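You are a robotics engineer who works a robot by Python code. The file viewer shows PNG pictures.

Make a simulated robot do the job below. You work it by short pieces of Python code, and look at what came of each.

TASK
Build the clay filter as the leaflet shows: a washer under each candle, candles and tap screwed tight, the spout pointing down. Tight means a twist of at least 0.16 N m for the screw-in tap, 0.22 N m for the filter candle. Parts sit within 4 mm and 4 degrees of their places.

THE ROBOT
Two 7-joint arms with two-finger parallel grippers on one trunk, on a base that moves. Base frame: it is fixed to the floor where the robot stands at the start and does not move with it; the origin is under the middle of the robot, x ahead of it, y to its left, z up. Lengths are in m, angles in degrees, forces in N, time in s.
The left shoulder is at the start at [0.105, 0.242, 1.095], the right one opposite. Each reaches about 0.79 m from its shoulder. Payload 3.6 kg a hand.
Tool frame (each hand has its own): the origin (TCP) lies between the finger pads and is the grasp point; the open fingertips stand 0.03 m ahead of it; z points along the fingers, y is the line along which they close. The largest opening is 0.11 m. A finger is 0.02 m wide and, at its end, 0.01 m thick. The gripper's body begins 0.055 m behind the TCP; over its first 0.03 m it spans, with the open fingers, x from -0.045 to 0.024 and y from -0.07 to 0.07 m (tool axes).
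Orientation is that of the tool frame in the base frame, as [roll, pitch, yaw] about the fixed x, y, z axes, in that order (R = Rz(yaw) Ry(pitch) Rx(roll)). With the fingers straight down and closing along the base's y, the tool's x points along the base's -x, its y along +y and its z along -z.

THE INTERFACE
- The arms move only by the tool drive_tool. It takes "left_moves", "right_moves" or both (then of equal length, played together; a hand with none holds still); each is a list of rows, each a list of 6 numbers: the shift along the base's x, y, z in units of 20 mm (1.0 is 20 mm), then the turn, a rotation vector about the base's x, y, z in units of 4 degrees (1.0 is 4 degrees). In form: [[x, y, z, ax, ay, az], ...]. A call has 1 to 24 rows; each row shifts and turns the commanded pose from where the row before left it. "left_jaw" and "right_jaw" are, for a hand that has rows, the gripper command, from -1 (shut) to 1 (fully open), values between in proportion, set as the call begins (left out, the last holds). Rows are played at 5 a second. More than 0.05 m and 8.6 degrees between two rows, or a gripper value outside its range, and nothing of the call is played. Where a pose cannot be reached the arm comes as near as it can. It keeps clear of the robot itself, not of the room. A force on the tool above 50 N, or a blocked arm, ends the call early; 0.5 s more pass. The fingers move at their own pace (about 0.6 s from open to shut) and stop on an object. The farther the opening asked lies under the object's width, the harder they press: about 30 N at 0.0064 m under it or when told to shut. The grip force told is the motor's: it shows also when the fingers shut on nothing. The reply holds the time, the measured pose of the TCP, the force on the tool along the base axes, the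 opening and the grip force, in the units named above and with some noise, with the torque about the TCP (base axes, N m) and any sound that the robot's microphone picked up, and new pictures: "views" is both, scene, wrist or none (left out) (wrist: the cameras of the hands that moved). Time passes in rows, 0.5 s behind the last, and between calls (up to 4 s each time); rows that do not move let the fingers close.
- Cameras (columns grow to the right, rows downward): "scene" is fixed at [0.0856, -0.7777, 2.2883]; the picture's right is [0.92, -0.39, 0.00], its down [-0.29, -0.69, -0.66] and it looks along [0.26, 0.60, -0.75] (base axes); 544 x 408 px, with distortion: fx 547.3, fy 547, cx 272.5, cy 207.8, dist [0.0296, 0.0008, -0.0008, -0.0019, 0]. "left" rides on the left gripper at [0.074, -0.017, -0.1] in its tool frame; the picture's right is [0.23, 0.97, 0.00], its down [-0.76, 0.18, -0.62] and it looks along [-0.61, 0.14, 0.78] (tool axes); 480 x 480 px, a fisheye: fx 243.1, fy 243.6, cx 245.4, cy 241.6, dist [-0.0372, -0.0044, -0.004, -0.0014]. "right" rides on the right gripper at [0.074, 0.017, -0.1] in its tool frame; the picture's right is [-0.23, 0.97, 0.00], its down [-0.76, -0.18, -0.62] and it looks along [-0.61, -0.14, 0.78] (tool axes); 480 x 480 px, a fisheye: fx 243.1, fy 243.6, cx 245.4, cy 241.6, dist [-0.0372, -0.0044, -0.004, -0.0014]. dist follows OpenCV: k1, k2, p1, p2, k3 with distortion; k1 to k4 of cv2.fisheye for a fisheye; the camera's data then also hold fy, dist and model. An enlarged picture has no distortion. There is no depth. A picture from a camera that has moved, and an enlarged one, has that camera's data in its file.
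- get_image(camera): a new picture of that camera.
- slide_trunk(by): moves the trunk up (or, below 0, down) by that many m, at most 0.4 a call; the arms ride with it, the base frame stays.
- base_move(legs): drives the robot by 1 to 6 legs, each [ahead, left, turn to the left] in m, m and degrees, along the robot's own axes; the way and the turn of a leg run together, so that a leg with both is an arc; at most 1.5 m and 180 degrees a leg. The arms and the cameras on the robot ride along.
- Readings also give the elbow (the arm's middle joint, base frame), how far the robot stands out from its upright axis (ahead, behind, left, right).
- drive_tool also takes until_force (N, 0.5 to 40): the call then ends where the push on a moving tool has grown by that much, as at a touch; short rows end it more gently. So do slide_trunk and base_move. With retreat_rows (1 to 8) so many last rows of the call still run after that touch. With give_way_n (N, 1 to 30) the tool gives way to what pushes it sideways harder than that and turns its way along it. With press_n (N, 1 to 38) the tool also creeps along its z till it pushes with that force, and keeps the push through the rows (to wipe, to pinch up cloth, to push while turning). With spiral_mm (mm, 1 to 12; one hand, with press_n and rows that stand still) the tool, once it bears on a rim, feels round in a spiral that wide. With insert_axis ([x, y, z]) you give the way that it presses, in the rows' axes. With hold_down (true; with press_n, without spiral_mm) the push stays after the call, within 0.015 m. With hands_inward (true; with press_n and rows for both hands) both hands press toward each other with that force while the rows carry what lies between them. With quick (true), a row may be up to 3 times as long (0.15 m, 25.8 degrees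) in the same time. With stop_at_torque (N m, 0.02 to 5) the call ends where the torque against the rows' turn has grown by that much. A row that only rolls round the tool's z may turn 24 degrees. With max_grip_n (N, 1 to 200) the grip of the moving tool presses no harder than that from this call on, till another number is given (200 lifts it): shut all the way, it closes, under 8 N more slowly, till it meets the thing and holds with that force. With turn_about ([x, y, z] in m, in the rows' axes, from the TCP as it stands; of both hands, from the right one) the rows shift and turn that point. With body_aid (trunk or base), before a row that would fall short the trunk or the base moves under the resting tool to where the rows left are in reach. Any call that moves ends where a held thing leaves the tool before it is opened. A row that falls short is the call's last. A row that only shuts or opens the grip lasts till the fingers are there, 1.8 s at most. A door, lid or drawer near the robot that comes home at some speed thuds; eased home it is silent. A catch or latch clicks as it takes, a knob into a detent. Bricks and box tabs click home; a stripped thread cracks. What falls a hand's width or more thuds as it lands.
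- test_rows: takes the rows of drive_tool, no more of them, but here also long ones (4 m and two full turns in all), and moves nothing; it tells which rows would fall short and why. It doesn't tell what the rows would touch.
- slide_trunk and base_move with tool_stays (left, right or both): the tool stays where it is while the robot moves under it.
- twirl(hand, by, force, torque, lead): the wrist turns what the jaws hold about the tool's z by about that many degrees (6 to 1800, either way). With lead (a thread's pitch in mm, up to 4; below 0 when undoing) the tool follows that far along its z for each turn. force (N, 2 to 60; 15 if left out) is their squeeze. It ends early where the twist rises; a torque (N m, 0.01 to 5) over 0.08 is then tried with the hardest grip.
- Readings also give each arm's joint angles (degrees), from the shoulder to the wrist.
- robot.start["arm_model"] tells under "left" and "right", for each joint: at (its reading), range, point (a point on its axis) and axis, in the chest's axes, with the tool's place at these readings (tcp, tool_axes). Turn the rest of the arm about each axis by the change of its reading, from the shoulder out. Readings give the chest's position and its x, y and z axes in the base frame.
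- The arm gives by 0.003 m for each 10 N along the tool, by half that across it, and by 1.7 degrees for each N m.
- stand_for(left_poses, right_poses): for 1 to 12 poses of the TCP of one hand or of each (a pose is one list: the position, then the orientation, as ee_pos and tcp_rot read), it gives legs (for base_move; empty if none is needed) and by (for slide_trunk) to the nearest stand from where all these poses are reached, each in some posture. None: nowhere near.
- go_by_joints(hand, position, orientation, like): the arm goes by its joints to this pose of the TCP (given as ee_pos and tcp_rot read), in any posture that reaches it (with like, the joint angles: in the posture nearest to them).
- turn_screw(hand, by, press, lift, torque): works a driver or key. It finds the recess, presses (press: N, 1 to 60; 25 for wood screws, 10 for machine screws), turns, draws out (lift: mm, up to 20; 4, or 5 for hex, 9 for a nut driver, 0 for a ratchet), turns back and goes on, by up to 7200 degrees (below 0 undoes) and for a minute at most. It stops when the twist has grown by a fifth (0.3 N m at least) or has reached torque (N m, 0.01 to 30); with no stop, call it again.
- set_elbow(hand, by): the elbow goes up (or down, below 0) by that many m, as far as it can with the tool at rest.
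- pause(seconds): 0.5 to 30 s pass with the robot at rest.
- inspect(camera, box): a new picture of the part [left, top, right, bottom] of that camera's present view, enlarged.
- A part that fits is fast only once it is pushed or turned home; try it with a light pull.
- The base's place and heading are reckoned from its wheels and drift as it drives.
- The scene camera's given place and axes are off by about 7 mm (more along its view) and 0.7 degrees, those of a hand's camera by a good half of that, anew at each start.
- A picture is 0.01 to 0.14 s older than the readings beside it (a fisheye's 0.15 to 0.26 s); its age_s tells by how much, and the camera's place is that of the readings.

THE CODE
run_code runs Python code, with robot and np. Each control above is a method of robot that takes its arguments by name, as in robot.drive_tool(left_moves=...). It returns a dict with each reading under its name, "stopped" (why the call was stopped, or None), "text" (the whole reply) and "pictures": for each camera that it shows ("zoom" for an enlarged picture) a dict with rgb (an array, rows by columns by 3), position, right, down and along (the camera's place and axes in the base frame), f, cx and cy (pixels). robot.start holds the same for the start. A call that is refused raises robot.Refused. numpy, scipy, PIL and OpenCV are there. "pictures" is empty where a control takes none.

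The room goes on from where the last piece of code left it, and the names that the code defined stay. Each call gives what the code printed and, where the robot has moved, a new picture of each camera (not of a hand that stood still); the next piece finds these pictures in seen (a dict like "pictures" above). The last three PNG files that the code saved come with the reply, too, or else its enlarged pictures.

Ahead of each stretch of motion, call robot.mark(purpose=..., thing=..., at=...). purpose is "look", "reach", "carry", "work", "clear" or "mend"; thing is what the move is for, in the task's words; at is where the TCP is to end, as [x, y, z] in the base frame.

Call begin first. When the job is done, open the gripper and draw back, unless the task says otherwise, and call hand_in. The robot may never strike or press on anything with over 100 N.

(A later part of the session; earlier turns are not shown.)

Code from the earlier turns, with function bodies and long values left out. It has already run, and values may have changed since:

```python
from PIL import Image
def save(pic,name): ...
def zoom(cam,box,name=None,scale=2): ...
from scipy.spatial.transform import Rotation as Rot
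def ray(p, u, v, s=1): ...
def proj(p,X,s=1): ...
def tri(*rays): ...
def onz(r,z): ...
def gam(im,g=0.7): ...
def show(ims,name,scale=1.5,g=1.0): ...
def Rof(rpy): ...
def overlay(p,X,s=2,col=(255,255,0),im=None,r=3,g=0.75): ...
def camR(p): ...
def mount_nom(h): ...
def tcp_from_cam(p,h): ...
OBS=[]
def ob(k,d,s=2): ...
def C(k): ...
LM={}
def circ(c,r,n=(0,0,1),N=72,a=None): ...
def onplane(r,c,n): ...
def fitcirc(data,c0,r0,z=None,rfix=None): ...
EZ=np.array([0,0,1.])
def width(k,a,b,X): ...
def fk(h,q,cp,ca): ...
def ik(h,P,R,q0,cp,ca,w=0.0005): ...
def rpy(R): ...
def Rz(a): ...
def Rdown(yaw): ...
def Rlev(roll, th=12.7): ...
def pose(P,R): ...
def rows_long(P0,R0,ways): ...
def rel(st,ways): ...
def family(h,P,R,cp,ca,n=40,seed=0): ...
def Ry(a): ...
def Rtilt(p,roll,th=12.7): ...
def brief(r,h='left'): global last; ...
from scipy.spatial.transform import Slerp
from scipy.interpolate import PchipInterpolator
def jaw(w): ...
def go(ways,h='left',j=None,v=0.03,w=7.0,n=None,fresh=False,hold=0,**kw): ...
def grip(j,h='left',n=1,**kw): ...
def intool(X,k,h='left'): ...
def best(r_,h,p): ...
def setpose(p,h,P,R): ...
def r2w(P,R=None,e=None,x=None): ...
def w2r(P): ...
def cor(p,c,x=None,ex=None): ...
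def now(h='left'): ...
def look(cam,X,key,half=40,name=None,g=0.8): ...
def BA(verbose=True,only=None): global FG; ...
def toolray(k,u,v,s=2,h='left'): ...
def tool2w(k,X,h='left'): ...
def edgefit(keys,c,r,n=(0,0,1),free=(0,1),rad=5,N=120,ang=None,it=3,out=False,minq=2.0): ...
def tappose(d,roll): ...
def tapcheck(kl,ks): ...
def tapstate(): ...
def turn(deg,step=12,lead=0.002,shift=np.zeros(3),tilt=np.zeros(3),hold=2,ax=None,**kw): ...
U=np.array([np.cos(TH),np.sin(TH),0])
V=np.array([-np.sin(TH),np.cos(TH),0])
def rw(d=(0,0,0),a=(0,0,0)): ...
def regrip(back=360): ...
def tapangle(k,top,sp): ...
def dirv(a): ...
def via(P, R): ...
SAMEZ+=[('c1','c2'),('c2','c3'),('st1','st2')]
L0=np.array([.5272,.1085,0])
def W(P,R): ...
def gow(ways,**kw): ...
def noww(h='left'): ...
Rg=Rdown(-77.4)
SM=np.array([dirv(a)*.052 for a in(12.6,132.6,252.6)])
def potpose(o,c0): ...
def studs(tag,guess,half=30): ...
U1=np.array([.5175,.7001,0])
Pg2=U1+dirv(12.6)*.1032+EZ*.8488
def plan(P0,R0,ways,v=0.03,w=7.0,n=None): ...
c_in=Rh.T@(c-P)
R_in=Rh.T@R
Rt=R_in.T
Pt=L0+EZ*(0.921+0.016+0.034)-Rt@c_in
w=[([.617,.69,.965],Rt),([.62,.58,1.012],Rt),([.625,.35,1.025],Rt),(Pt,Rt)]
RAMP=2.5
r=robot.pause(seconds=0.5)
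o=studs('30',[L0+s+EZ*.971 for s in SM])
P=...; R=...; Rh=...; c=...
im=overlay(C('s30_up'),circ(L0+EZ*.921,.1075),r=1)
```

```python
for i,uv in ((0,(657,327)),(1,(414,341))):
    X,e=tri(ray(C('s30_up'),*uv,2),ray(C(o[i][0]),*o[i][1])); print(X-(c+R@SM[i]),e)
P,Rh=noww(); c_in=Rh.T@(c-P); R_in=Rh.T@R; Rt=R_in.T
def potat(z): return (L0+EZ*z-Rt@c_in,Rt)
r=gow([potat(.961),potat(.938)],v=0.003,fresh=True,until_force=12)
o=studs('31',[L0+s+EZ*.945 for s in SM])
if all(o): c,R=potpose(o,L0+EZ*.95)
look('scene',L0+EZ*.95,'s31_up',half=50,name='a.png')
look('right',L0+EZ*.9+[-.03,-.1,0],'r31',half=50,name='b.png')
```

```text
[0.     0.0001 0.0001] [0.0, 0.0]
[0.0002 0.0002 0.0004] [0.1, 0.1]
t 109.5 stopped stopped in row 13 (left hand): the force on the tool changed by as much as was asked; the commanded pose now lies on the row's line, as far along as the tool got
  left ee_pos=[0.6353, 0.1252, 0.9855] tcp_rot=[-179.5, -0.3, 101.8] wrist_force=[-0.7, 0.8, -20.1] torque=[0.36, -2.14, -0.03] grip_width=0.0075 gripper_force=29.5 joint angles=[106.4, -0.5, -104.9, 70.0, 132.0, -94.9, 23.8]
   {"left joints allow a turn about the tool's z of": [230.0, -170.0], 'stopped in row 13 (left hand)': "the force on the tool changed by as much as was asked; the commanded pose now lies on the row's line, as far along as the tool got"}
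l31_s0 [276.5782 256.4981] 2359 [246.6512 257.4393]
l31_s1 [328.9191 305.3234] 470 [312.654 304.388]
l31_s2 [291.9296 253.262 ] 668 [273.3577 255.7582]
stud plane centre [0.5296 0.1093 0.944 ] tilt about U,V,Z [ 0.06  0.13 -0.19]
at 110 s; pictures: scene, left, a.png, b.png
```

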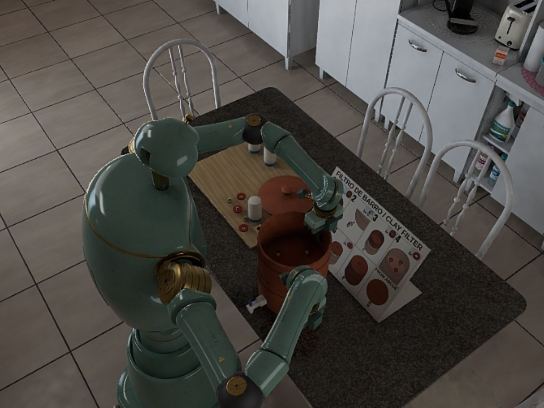

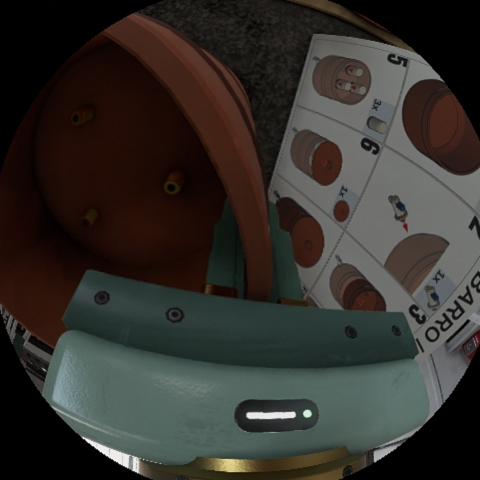

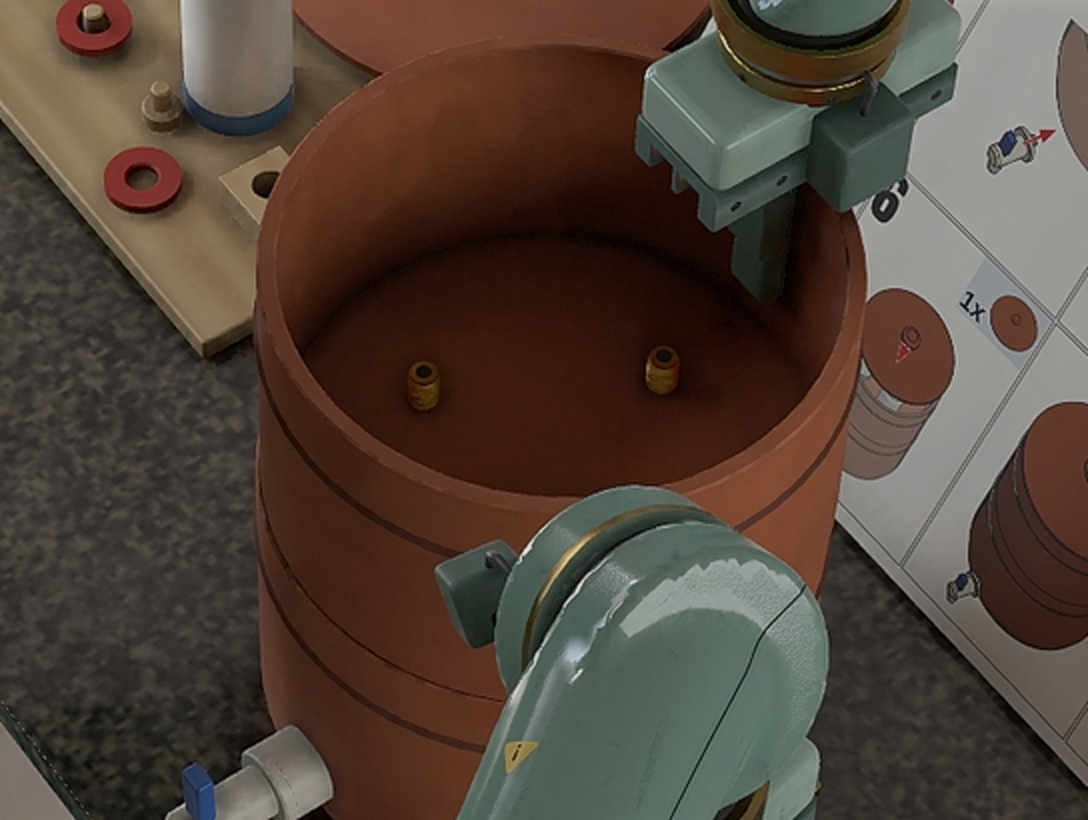

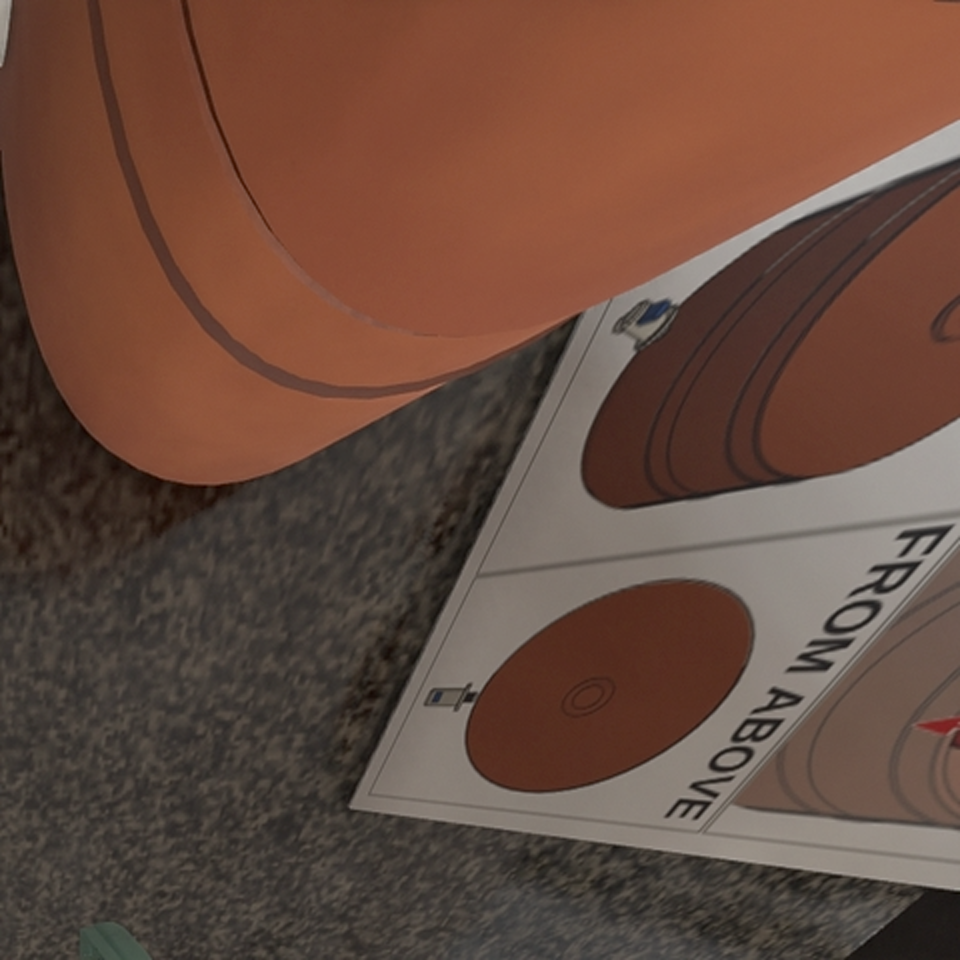

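```python
r=robot.drive_tool(left_moves=[rw(-U*.0011),rw(-U*.0011),rw(-EZ*.0015),rw(-EZ*.0015),rw(-EZ*.001),rw(),rw()]); brief(r)
o=studs('32',[L0+s+EZ*.945 for s in SM])
if all(o): c,R=potpose(o,L0+EZ*.95)
look('scene',L0+EZ*.95,'s32_up',half=50,name='a.png')
look('right',L0+EZ*.9+[-.03,-.1,0],'r32',half=50,name='b.png')
```

```text
t 111.0 stopped None
  left ee_pos=[0.6332, 0.1244, 0.9863] tcp_rot=[-179.5, -0.1, 101.8] wrist_force=[0.3, -2.7, -8.5] torque=[0.4, -2.16, 0.01] grip_width=0.0076 gripper_force=29.6 joint angles=[106.4, -0.5, -104.8, 70.3, 131.7, -94.7, 24.0]
   {'left_mean force': [0.3, -1.55, -9.38], 'right_mean force': [-0.04, 0.41, -0.27], "left joints allow a turn about the tool's z of": [230.0, -170.0]}
l32_s0 [264.3749 285.9782] 2339 [252.0676 274.6361]
l32_s1 [323.535  317.2038] 471 [316.705  312.7431]
l32_s2 [286.4805 271.2237] 666 [279.9968 265.9089]
stud plane centre [0.5286 0.1083 0.9454] tilt about U,V,Z [-0.1  -0.04 -0.15]
at 111 s; pictures: scene, a.png, b.png
```

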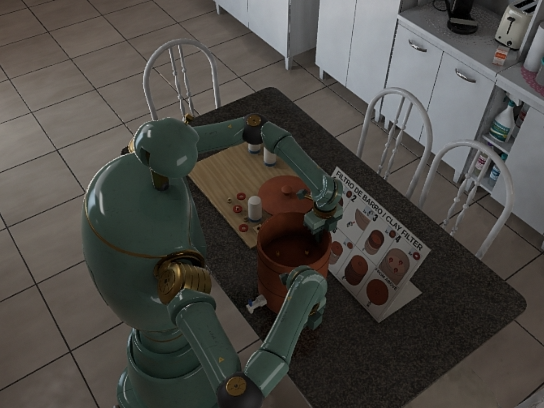

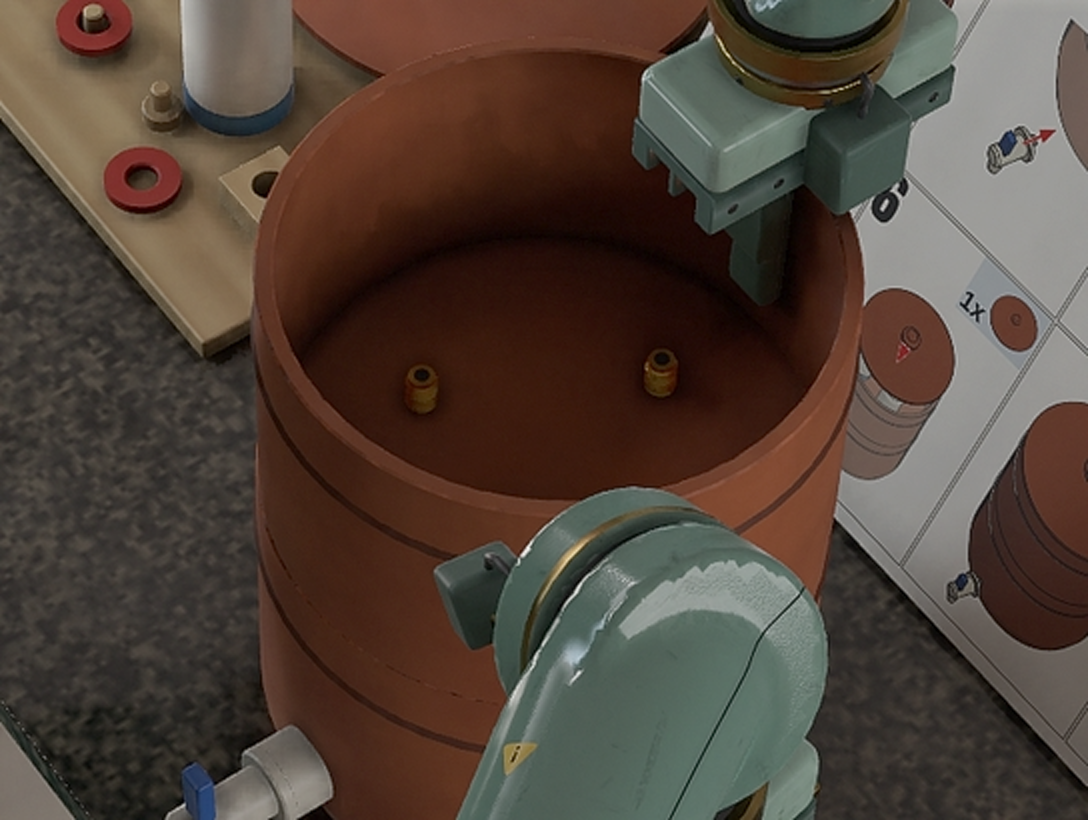

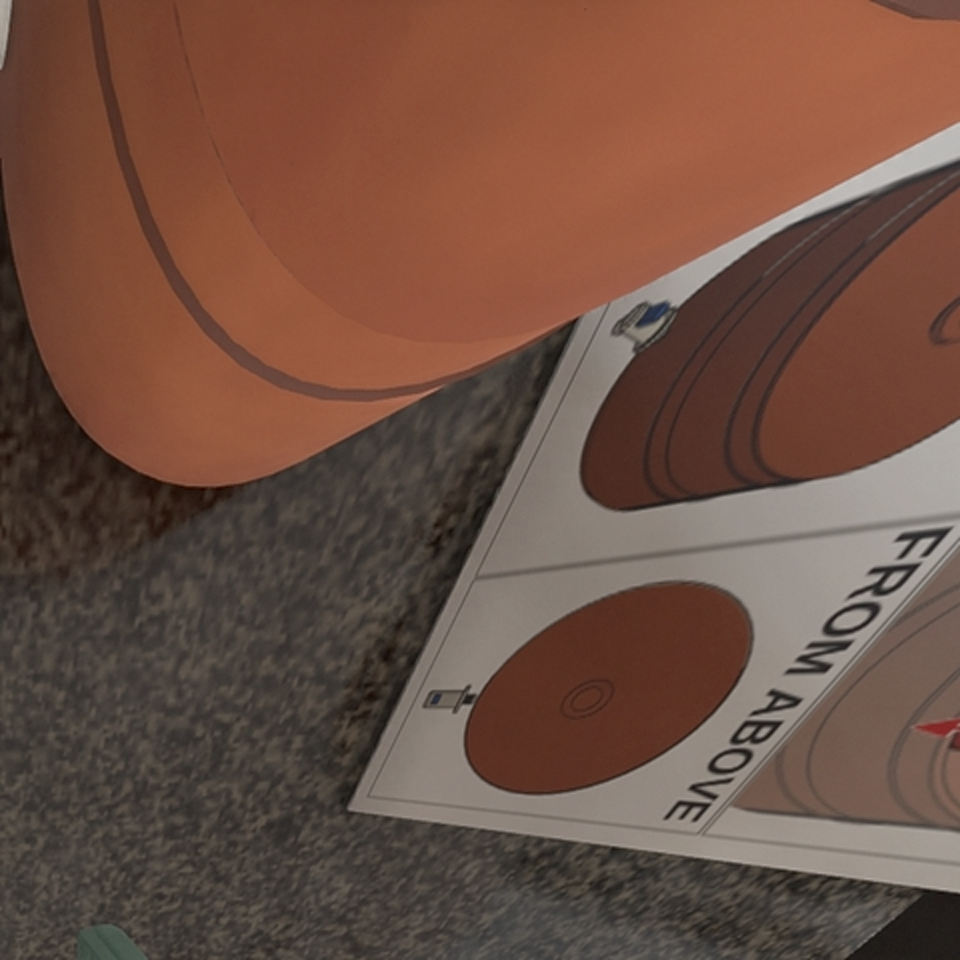

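```python
robot.mark(purpose='clear',thing='upper pot',at=w2r(L0+dirv(12.6)*.1035+EZ*1.09).tolist())
r=grip(jaw(.046),n=3)
o=studs('33',[L0+s+EZ*.945 for s in SM])
if all(o): c,R=potpose(o,L0+EZ*.95)
look('scene',L0+EZ*.97,'s33_up',half=40,name='a.png')
a=edgefit(['l_wash','r22_w','s_parts','l1_wash'],[.483,.4925,.7865],.017,free=(0,1,2,3),ang={'l_wash':[(-40,100)],'r22_w':[(-10,130)],'s_parts':[(0,140)],'l1_wash':[(10,140)]},rad=5)
WB=a
im=overlay(C('r22_w'),circ(a[:3],a[3],N=30),r=1); Image.fromarray(im).save('b.png')
```

```text
t 113.7 stopped None
  left ee_pos=[0.6362, 0.1263, 0.9854] tcp_rot=[-179.5, -0.3, 101.6] wrist_force=[0.0, -0.1, -0.7] torque=[-0.01, 0.01, -0.01] grip_width=0.0455 gripper_force=0.1 joint angles=[106.0, -0.8, -104.6, 68.9, 132.0, -95.3, 23.3]
   {'left_mean force': [0.28, 0.52, -2.25], 'right_mean force': [-0.14, -0.08, -0.11], "left joints allow a turn about the tool's z of": [220.0, -170.0]}
l33_s0 [283.9162 279.2379] 2278 [260.7113 279.1811]
l33_s2 [292.3097 261.8239] 636 [280.4621 262.816 ]
fit [0.4827 0.4914 0.788  0.0167] n 185 med 0.16
at 114 s; pictures: scene, left, a.png, b.png
```

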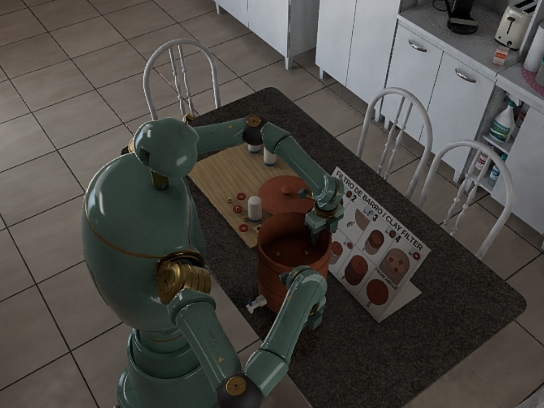

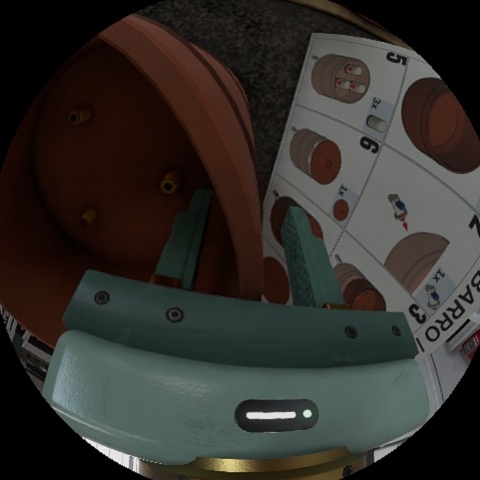

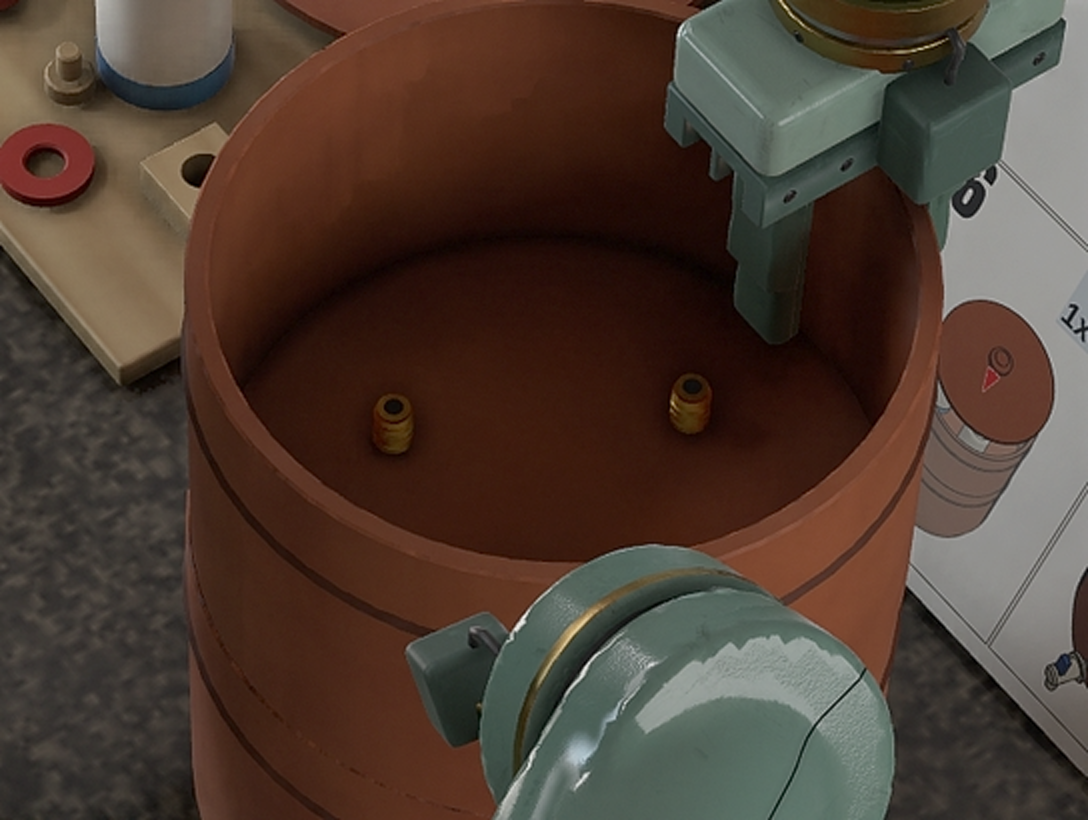

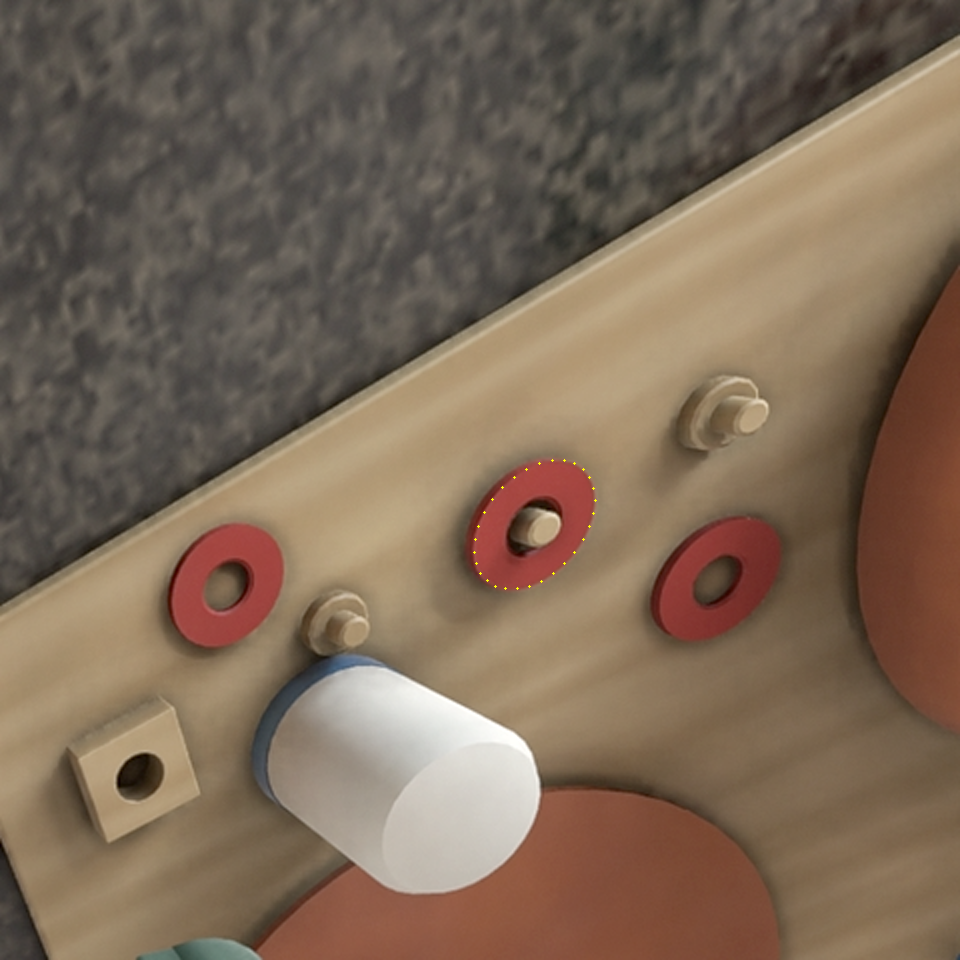

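```python
ob('s33_up',{'S1':(692,385),'S2':(394,406)})
OBS+=[('l33_s0','S1',283.9,279.2),('l33_s2','S3',292.3,261.8),('l32_s0','S1',264.37,285.98),('l32_s1','S2',323.5,317.2),('l32_s2','S3',286.5,271.2)]
SAMEZ+=[('S1','S2'),('S2','S3')]
WB=np.array([.4829,.4919,.787]); Rw=Rdown(-47.4)
P,Rh=noww()
robot.mark(purpose='reach',thing='washer',at=w2r([WB[0],WB[1],.811]).tolist())
w=[(P+EZ*.10,Rh),([.59,.27,1.09],Rdown(-68)),([.50,.46,.96],Rdown(-50)),([WB[0],WB[1],.89],Rw),([WB[0],WB[1],.835],Rw)]
print(robot.test_rows(left_moves=plan(*now(),[W(*x) for x in w],n=22))['text'])
r=gow(w,n=22,fresh=True,hold=2)
look('left',WB,'l34_w',half=60,name='a.png'); look('left',LM['peg2'],'l34_all',half=110,name='b.png')
```

```text
every row is in reach
t 118.6 stopped None
  left ee_pos=[0.4858, 0.4881, 0.8316] tcp_rot=[-180.0, 0.1, 132.0] wrist_force=[-0.4, 0.2, 0.8] torque=[-0.01, 0.01, -0.01] grip_width=0.0455 gripper_force=0.1 joint angles=[93.9, 67.6, -124.8, 127.0, 83.2, -71.9, 44.2]
   {'left_mean force': [0.6, 0.29, -0.48], 'right_mean force': [-0.07, 0.23, -0.1], "left joints allow a turn about the tool's z of": [210.0, -120.0]}
  err mm: read [-3.9  0.4 -3.4] cam [-6.2 -0.9 -3.3] deg [-0.14 -0.09  0.17]
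at 119 s; pictures: scene, left, a.png, b.png
```

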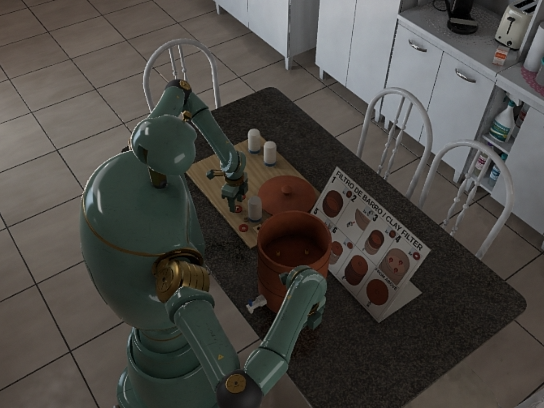

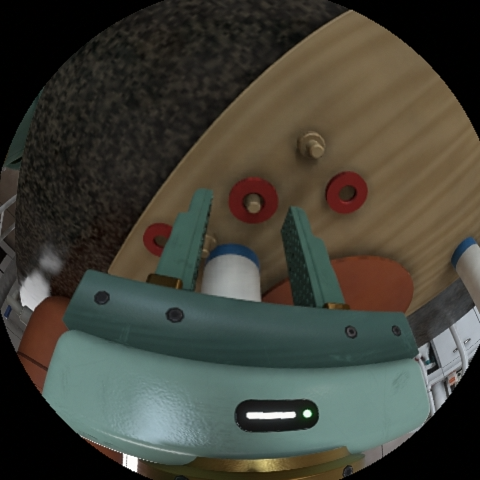

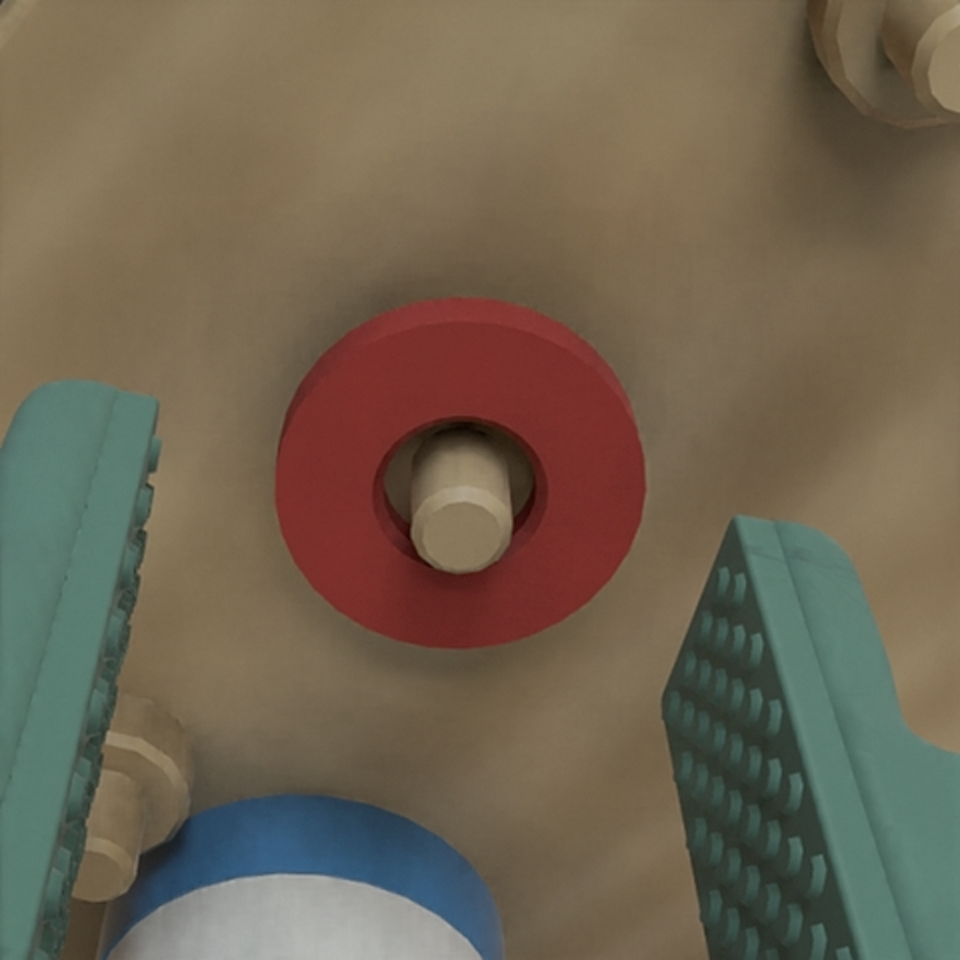

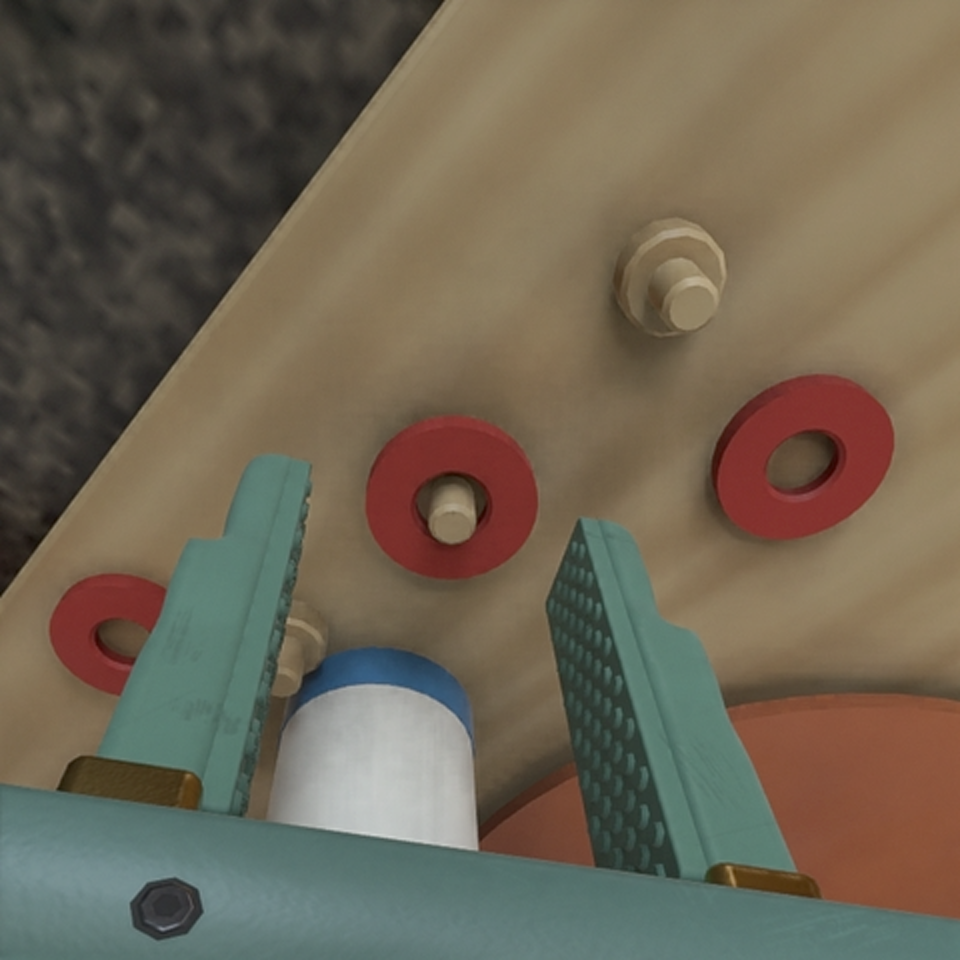

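```python
ob('l34_w',{'peg2':(461,536)}); ob('l34_all',{'peg3':(691,309),'washA':(806,465)})
BA(only=['peg2','washA','washC','S1','S2','S3','bc1','c1'])
a=edgefit(['l34_w'],WB,.0168,free=(0,1,3),ang=[(-130,40)],rad=8,it=4)
def cz(k,c,r,ang,rad=6): return edgefit([k],c,r,free=(0,1,2),ang=ang,rad=rad)
b=edgefit(['l34_all'],LM['washA'],.0168,free=(0,1,3),ang=[(-70,90)],rad=5,it=4)
bb=cz('l34_w',[a[0],a[1],.782],a[3],[(70,210)])
print(onplane(ray(C('l34_w'),465,297,2),a[:3]+dirv(144)*a[3],dirv(144)),onplane(ray(C('l34_w'),465,322,2),a[:3]+dirv(144)*a[3],dirv(144)))
print(noww()[0])
```

```text
s [-0.1919  1.3352  6.9037] [ 0.5463 -0.0479 -0.5195]
l [-1.4193 -3.2668  0.3708] [-0.1255 -0.4452  0.355 ]
r [0.7357 0.3873 0.9803] [-0.0144 -0.0946 -0.0465]
finger [0.0009 0.0294 0.0099] rms 0.566160572812083 0.3062934812267746 epochs [array([-0.91,  2.73,  0.07]), array([-3.55,  0.08,  0.63])]
S1 [0.5799 0.12   0.945 ] [0.6 0.5 0.8]
S2 [0.4939 0.1471 0.9449] [0.6 0.5 0.8]
S3 [0.5133 0.059  0.9449] [0.7 0.7 0.9]
bc1 [0.4668 0.3162 0.7727] [0.4 0.3 0.6]
c1 [0.5304 0.4384 0.8664] [0.5 0.4 0.7]
peg2 [0.4832 0.4923 0.7927] [0.4 0.4 0.6]
washA [0.5193 0.5538 0.7778] [0.5 0.5 0.7]
washC [0.4735 0.4069 0.7778] [0.4 0.4 0.7]
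fit [0.4823 0.4928 0.787  0.0168] n 57 med 0.0
fit [0.5191 0.5534 0.7778 0.0169] n 54 med 0.01
fit [0.4823 0.4928 0.7818 0.0168] n 47 med 0.01
[0.4687 0.5026 0.7819] [0.4686 0.5025 0.787 ]
[0.4784 0.4917 0.8317]
at 119 s; pictures: none, as the robot has not moved
```

```python
WB=np.array([.483,.4924,.7857])
def pickwasher(Wc,Rw,dz,tag):
    tgt=np.array([Wc[0],Wc[1],Wc[2]+dz])
    r=gow([(tgt+EZ*.009,Rw),(tgt,Rw)],v=0.006,fresh=True,hold=2,until_force=4)
    print('at',(noww()[0]-tgt)*1000)
    return tgt
tgt=pickwasher(WB,Rw,.0245,'35')
def ringview(k,X,name,rs=(.017,.0073)):
    im=None
    for rr in rs: im=overlay(C(k),tool2w(k,circ(X,rr,N=36)),r=1,im=im)
    Image.fromarray(im).save(name)
look('left',WB,'l35_w',half=60); ringview('l35_w',[0,0,.0245],'a.png')
```

```text
t 120.4 stopped None
  left ee_pos=[0.4908, 0.4884, 0.8108] tcp_rot=[-180.0, 0.2, 132.0] wrist_force=[0.1, 0.8, 1.3] torque=[0.01, 0.0, 0.0] grip_width=0.0455 gripper_force=0.0 joint angles=[90.8, 65.5, -124.7, 123.3, 80.6, -68.6, 43.1]
   {'left_mean force': [0.03, 0.19, -0.09], 'right_mean force': [-0.06, -0.22, 0.2], "left joints allow a turn about the tool's z of": [220.0, -130.0]}
  err mm: read [1.2 0.1 0.6] cam [-0.8 -0.7  1.5] deg [-0.14 -0.03  0.12]
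at [0.8564 0.0687 0.9342]
at 120 s; pictures: scene, left, a.png
```

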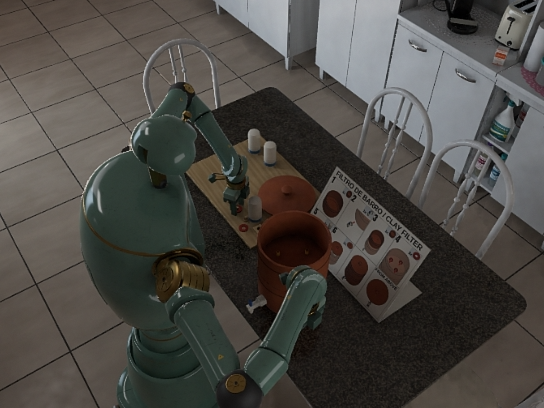

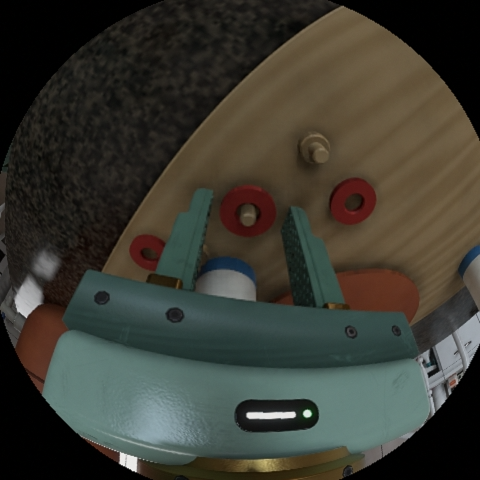

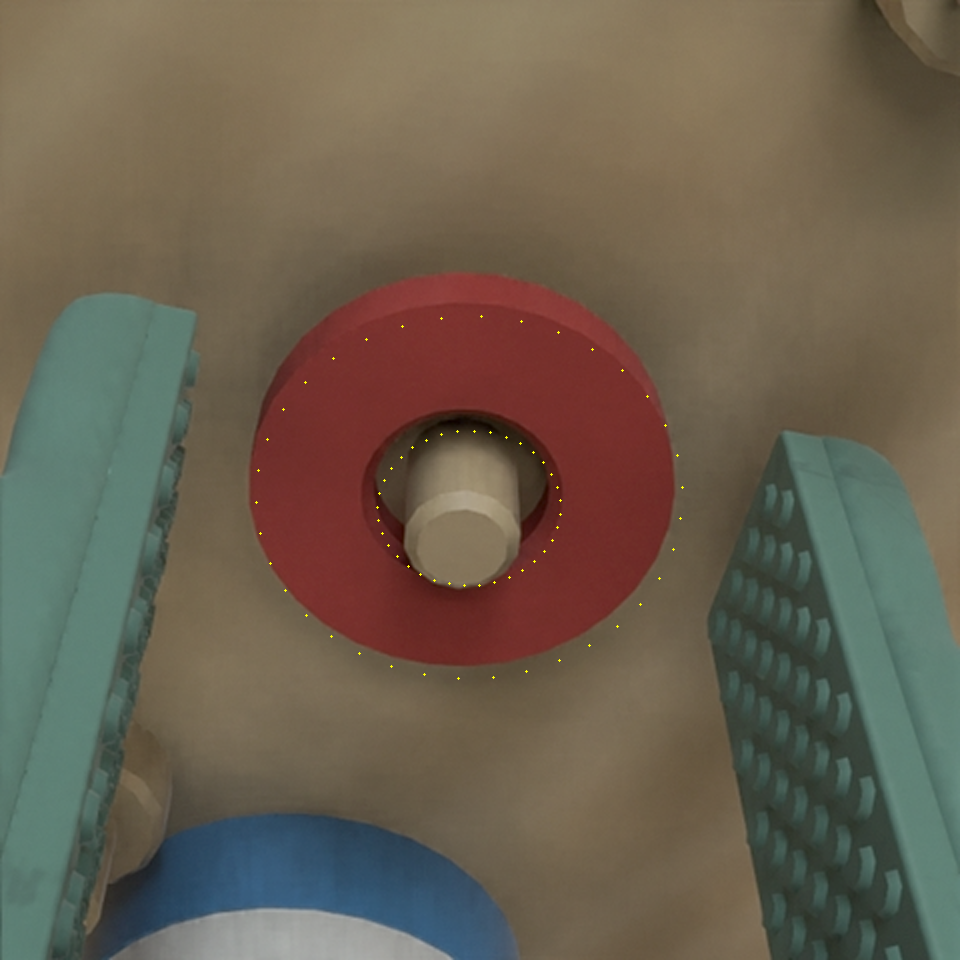

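```python
r=robot.drive_tool(left_moves=[rw(-EZ*.001-U*.0005),rw()],left_jaw=-1,max_grip_n=14); brief(r)
if r['left_gripper_force']<8: r=robot.drive_tool(left_moves=[rw()]*2); brief(r)
assert 0.031<r['left_grip_width']<0.036
def tiltin(a,deg): # lean the hand's top toward the pot's centre at stud azimuth a
    return Rot.from_rotvec(np.cross(EZ,-dirv(a))*np.radians(deg)).as_matrix()
woff=np.array([0,0,.0296])
Rs2=tiltin(132.6,3)@Rw
def wat(S_,R_,gap): return (S_+EZ*gap-R_@woff,R_)
robot.mark(purpose='carry',thing='washer',at=w2r(wat(LM['S2'],Rs2,-.013)[0]).tolist())
P,Rh=noww()
w=[(P+EZ*.025,Rw),(P+EZ*.09+[-.005,0,0],Rw),([.48,.40,1.04],Rw),([.49,.27,1.105],Rs2),wat(LM['S2']+[0,.012,0],Rs2,.12),wat(LM['S2'],Rs2,.055)]
r=gow(w,n=22,fresh=True,hold=2)
look('left',LM['S2']+EZ*.04,'l36_w',half=60); ringview('l36_w',[0,0,.0245],'a.png')
print(proj(C('l36_w'),LM['S2'],2))
o=studs('36',[LM['S1'],LM['S2'],LM['S3']])
```

```text
t 121.3 stopped None
  left ee_pos=[0.4897, 0.4892, 0.8092] tcp_rot=[179.8, -0.1, 132.2] wrist_force=[-0.4, 0.2, 0.1] torque=[0.0, 0.03, -0.04] grip_width=0.0324 gripper_force=5.9 joint angles=[90.5, 65.2, -124.8, 123.3, 80.0, -68.9, 43.9]
   {"left joints allow a turn about the tool's z of": [220.0, -130.0]}
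t 121.8 stopped None
  left ee_pos=[0.4895, 0.4892, 0.8096] tcp_rot=[179.9, -0.1, 132.2] wrist_force=[-0.3, 0.4, -0.1] torque=[-0.04, 0.03, -0.04] grip_width=0.0319 gripper_force=11.0 joint angles=[90.5, 65.2, -124.7, 123.3, 80.2, -68.9, 43.9]
   {'left_mean force': [0.01, -0.14, -0.01], 'right_mean force': [0.27, 0.15, 0.03], "left joints allow a turn about the tool's z of": [220.0, -130.0]}
t 126.7 stopped None
  left ee_pos=[0.5, 0.1395, 1.0278] tcp_rot=[-179.8, -2.8, 131.7] wrist_force=[0.0, 1.0, 0.6] torque=[-0.01, -0.02, 0.0] grip_width=0.0319 gripper_force=11.6 joint angles=[119.0, 2.8, -107.4, 100.9, 136.4, -86.5, 73.3]
   {'left_mean force': [0.41, 0.0, -0.74], 'right_mean force': [0.02, 0.23, -0.01], "left joints allow a turn about the tool's z of": [290.0, -130.0]}
  err mm: read [ 2.3 -2.2 -1.7] cam [ 0.1 -2.6 -0.7] deg [-0.15 -0.03 -0.08]
[[460.4181 343.0689]]
l36_s1 [223.4696 251.5702] 1531 [231.0898 249.8616]
at 127 s; pictures: scene, left, a.png
```

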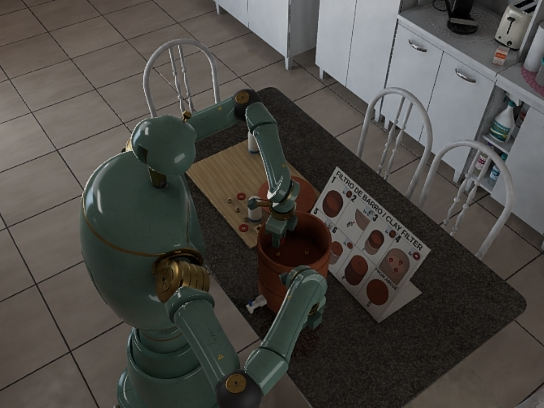

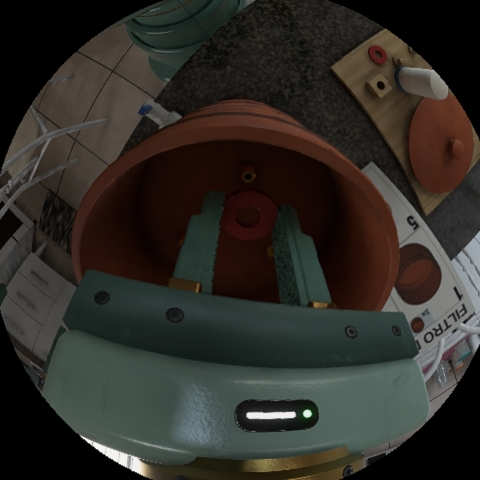

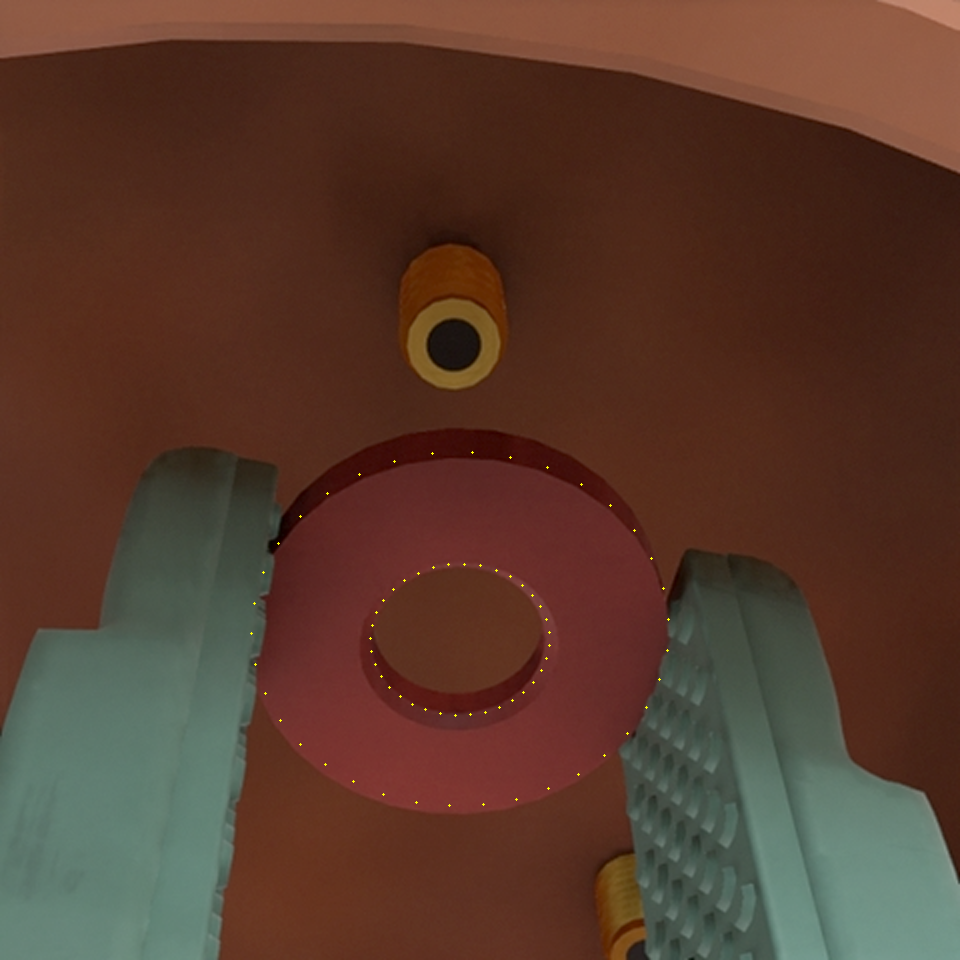

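```python
OBS.append((o[1][0],'S2',*o[1][1]))
St=onz(ray(C(o[1][0]),*o[1][1]),.945); St=(St*2+LM['S2'])/3; print(St)
woff=np.array([-.0003,0,.029])
r=gow([wat(St,Rs2,.03),wat(St,Rs2,-.0125)],v=0.006,fresh=True,until_force=3,hold=2)
P,Rh=noww(); print((P+Rh@woff-St)*1000)
look('left',P+Rh@woff,'l37_w',half=60); ringview('l37_w',[0,0,.0245],'a.png')
look('scene',St+EZ*.03,'s37',half=26,name='b.png',g=.6)
```

```text
[0.4937 0.1466 0.945 ]
t 130.1 stopped stopped in row 12 (left hand): the force on the tool changed by as much as was asked; the commanded pose now lies on the row's line, as far along as the tool got
  left ee_pos=[0.4946, 0.1442, 0.9706] tcp_rot=[179.8, -3.1, 131.9] wrist_force=[0.1, -0.3, -0.1] torque=[0.02, -0.01, -0.04] grip_width=0.0311 gripper_force=14.4 joint angles=[113.0, 1.6, -111.6, 101.9, 127.3, -81.5, 74.5]
   {"left joints allow a turn about the tool's z of": [290.0, -140.0], 'stopped in row 12 (left hand)': "the force on the tool changed by as much as was asked; the commanded pose now lies on the row's line, as far along as the tool got"}
[-2.1903  1.5108 -2.7657]
at 130 s; pictures: scene, left, a.png, b.png
```

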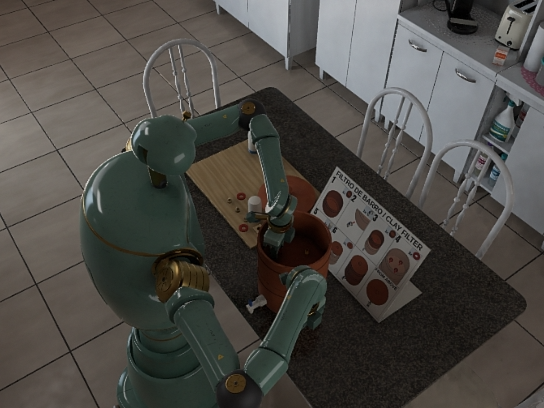

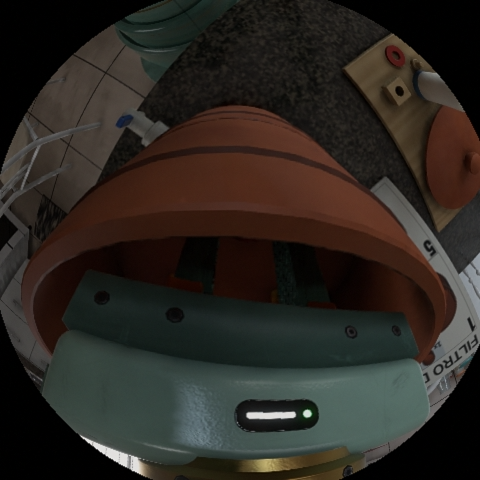

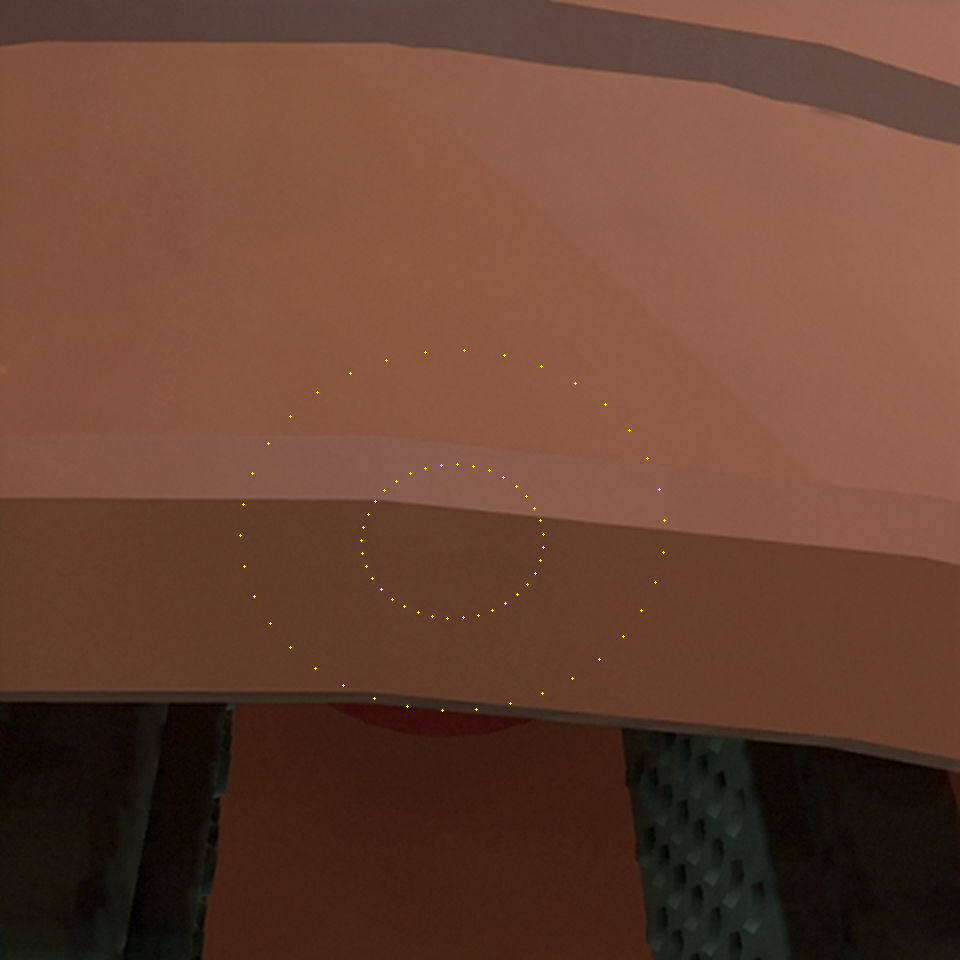

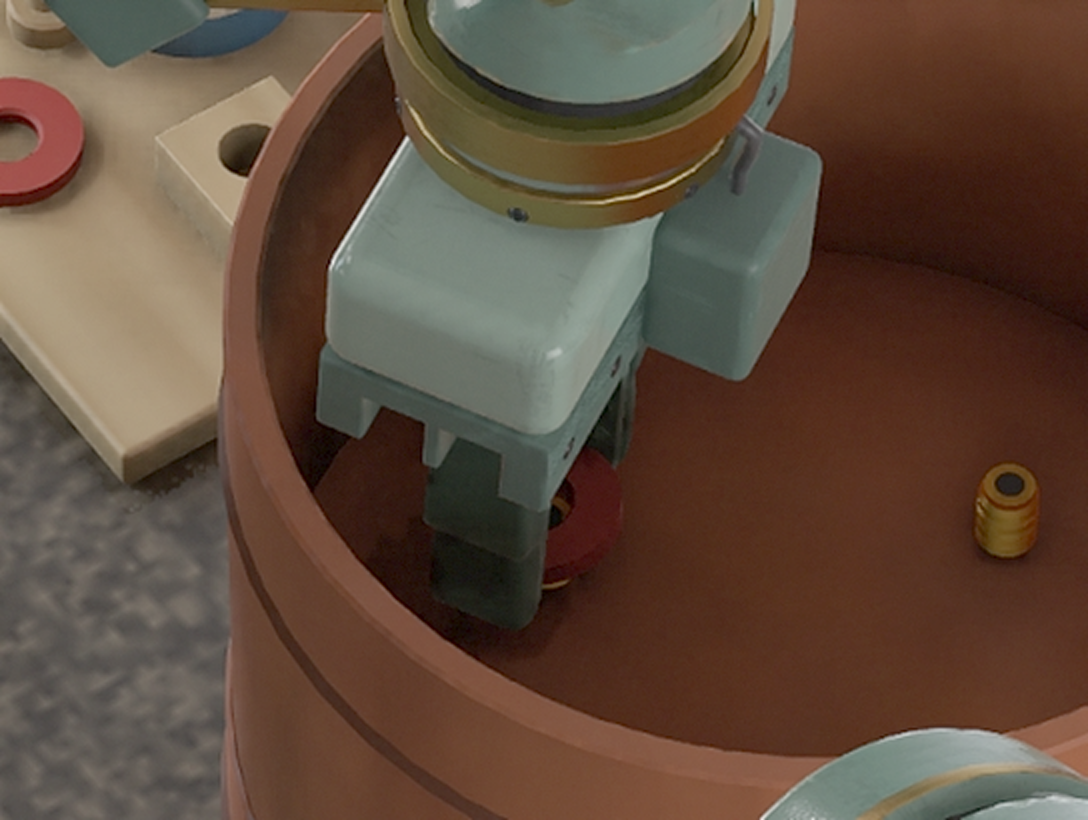

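```python
r=robot.drive_tool(left_moves=[rw([.0011,-.0008,.0003]),rw([.001,-.0007,0])]+[rw(-EZ*.002)]*5+[rw()],until_force=3); brief(r)
P,Rh=noww(); print((P+Rh@woff-St)*1000)
look('scene',St+EZ*.03,'s38',half=26,name='b.png',g=.6)
```

```text
t 132.0 stopped stopped in row 7 (left hand): the force on the tool changed by as much as was asked; the commanded pose now lies on the row's line, as far along as the tool got
  left ee_pos=[0.4989, 0.1404, 0.9637] tcp_rot=[179.9, -3.1, 131.7] wrist_force=[-1.3, 1.1, -0.8] torque=[0.01, 0.0, -0.01] grip_width=0.0311 gripper_force=14.6 joint angles=[111.9, 1.1, -112.0, 100.6, 126.6, -81.2, 73.9]
   {"left joints allow a turn about the tool's z of": [290.0, -140.0], 'stopped in row 7 (left hand)': "the force on the tool changed by as much as was asked; the commanded pose now lies on the row's line, as far along as the tool got"}
[ 1.2905 -1.1906 -9.6589]
at 132 s; pictures: scene, left, b.png
```

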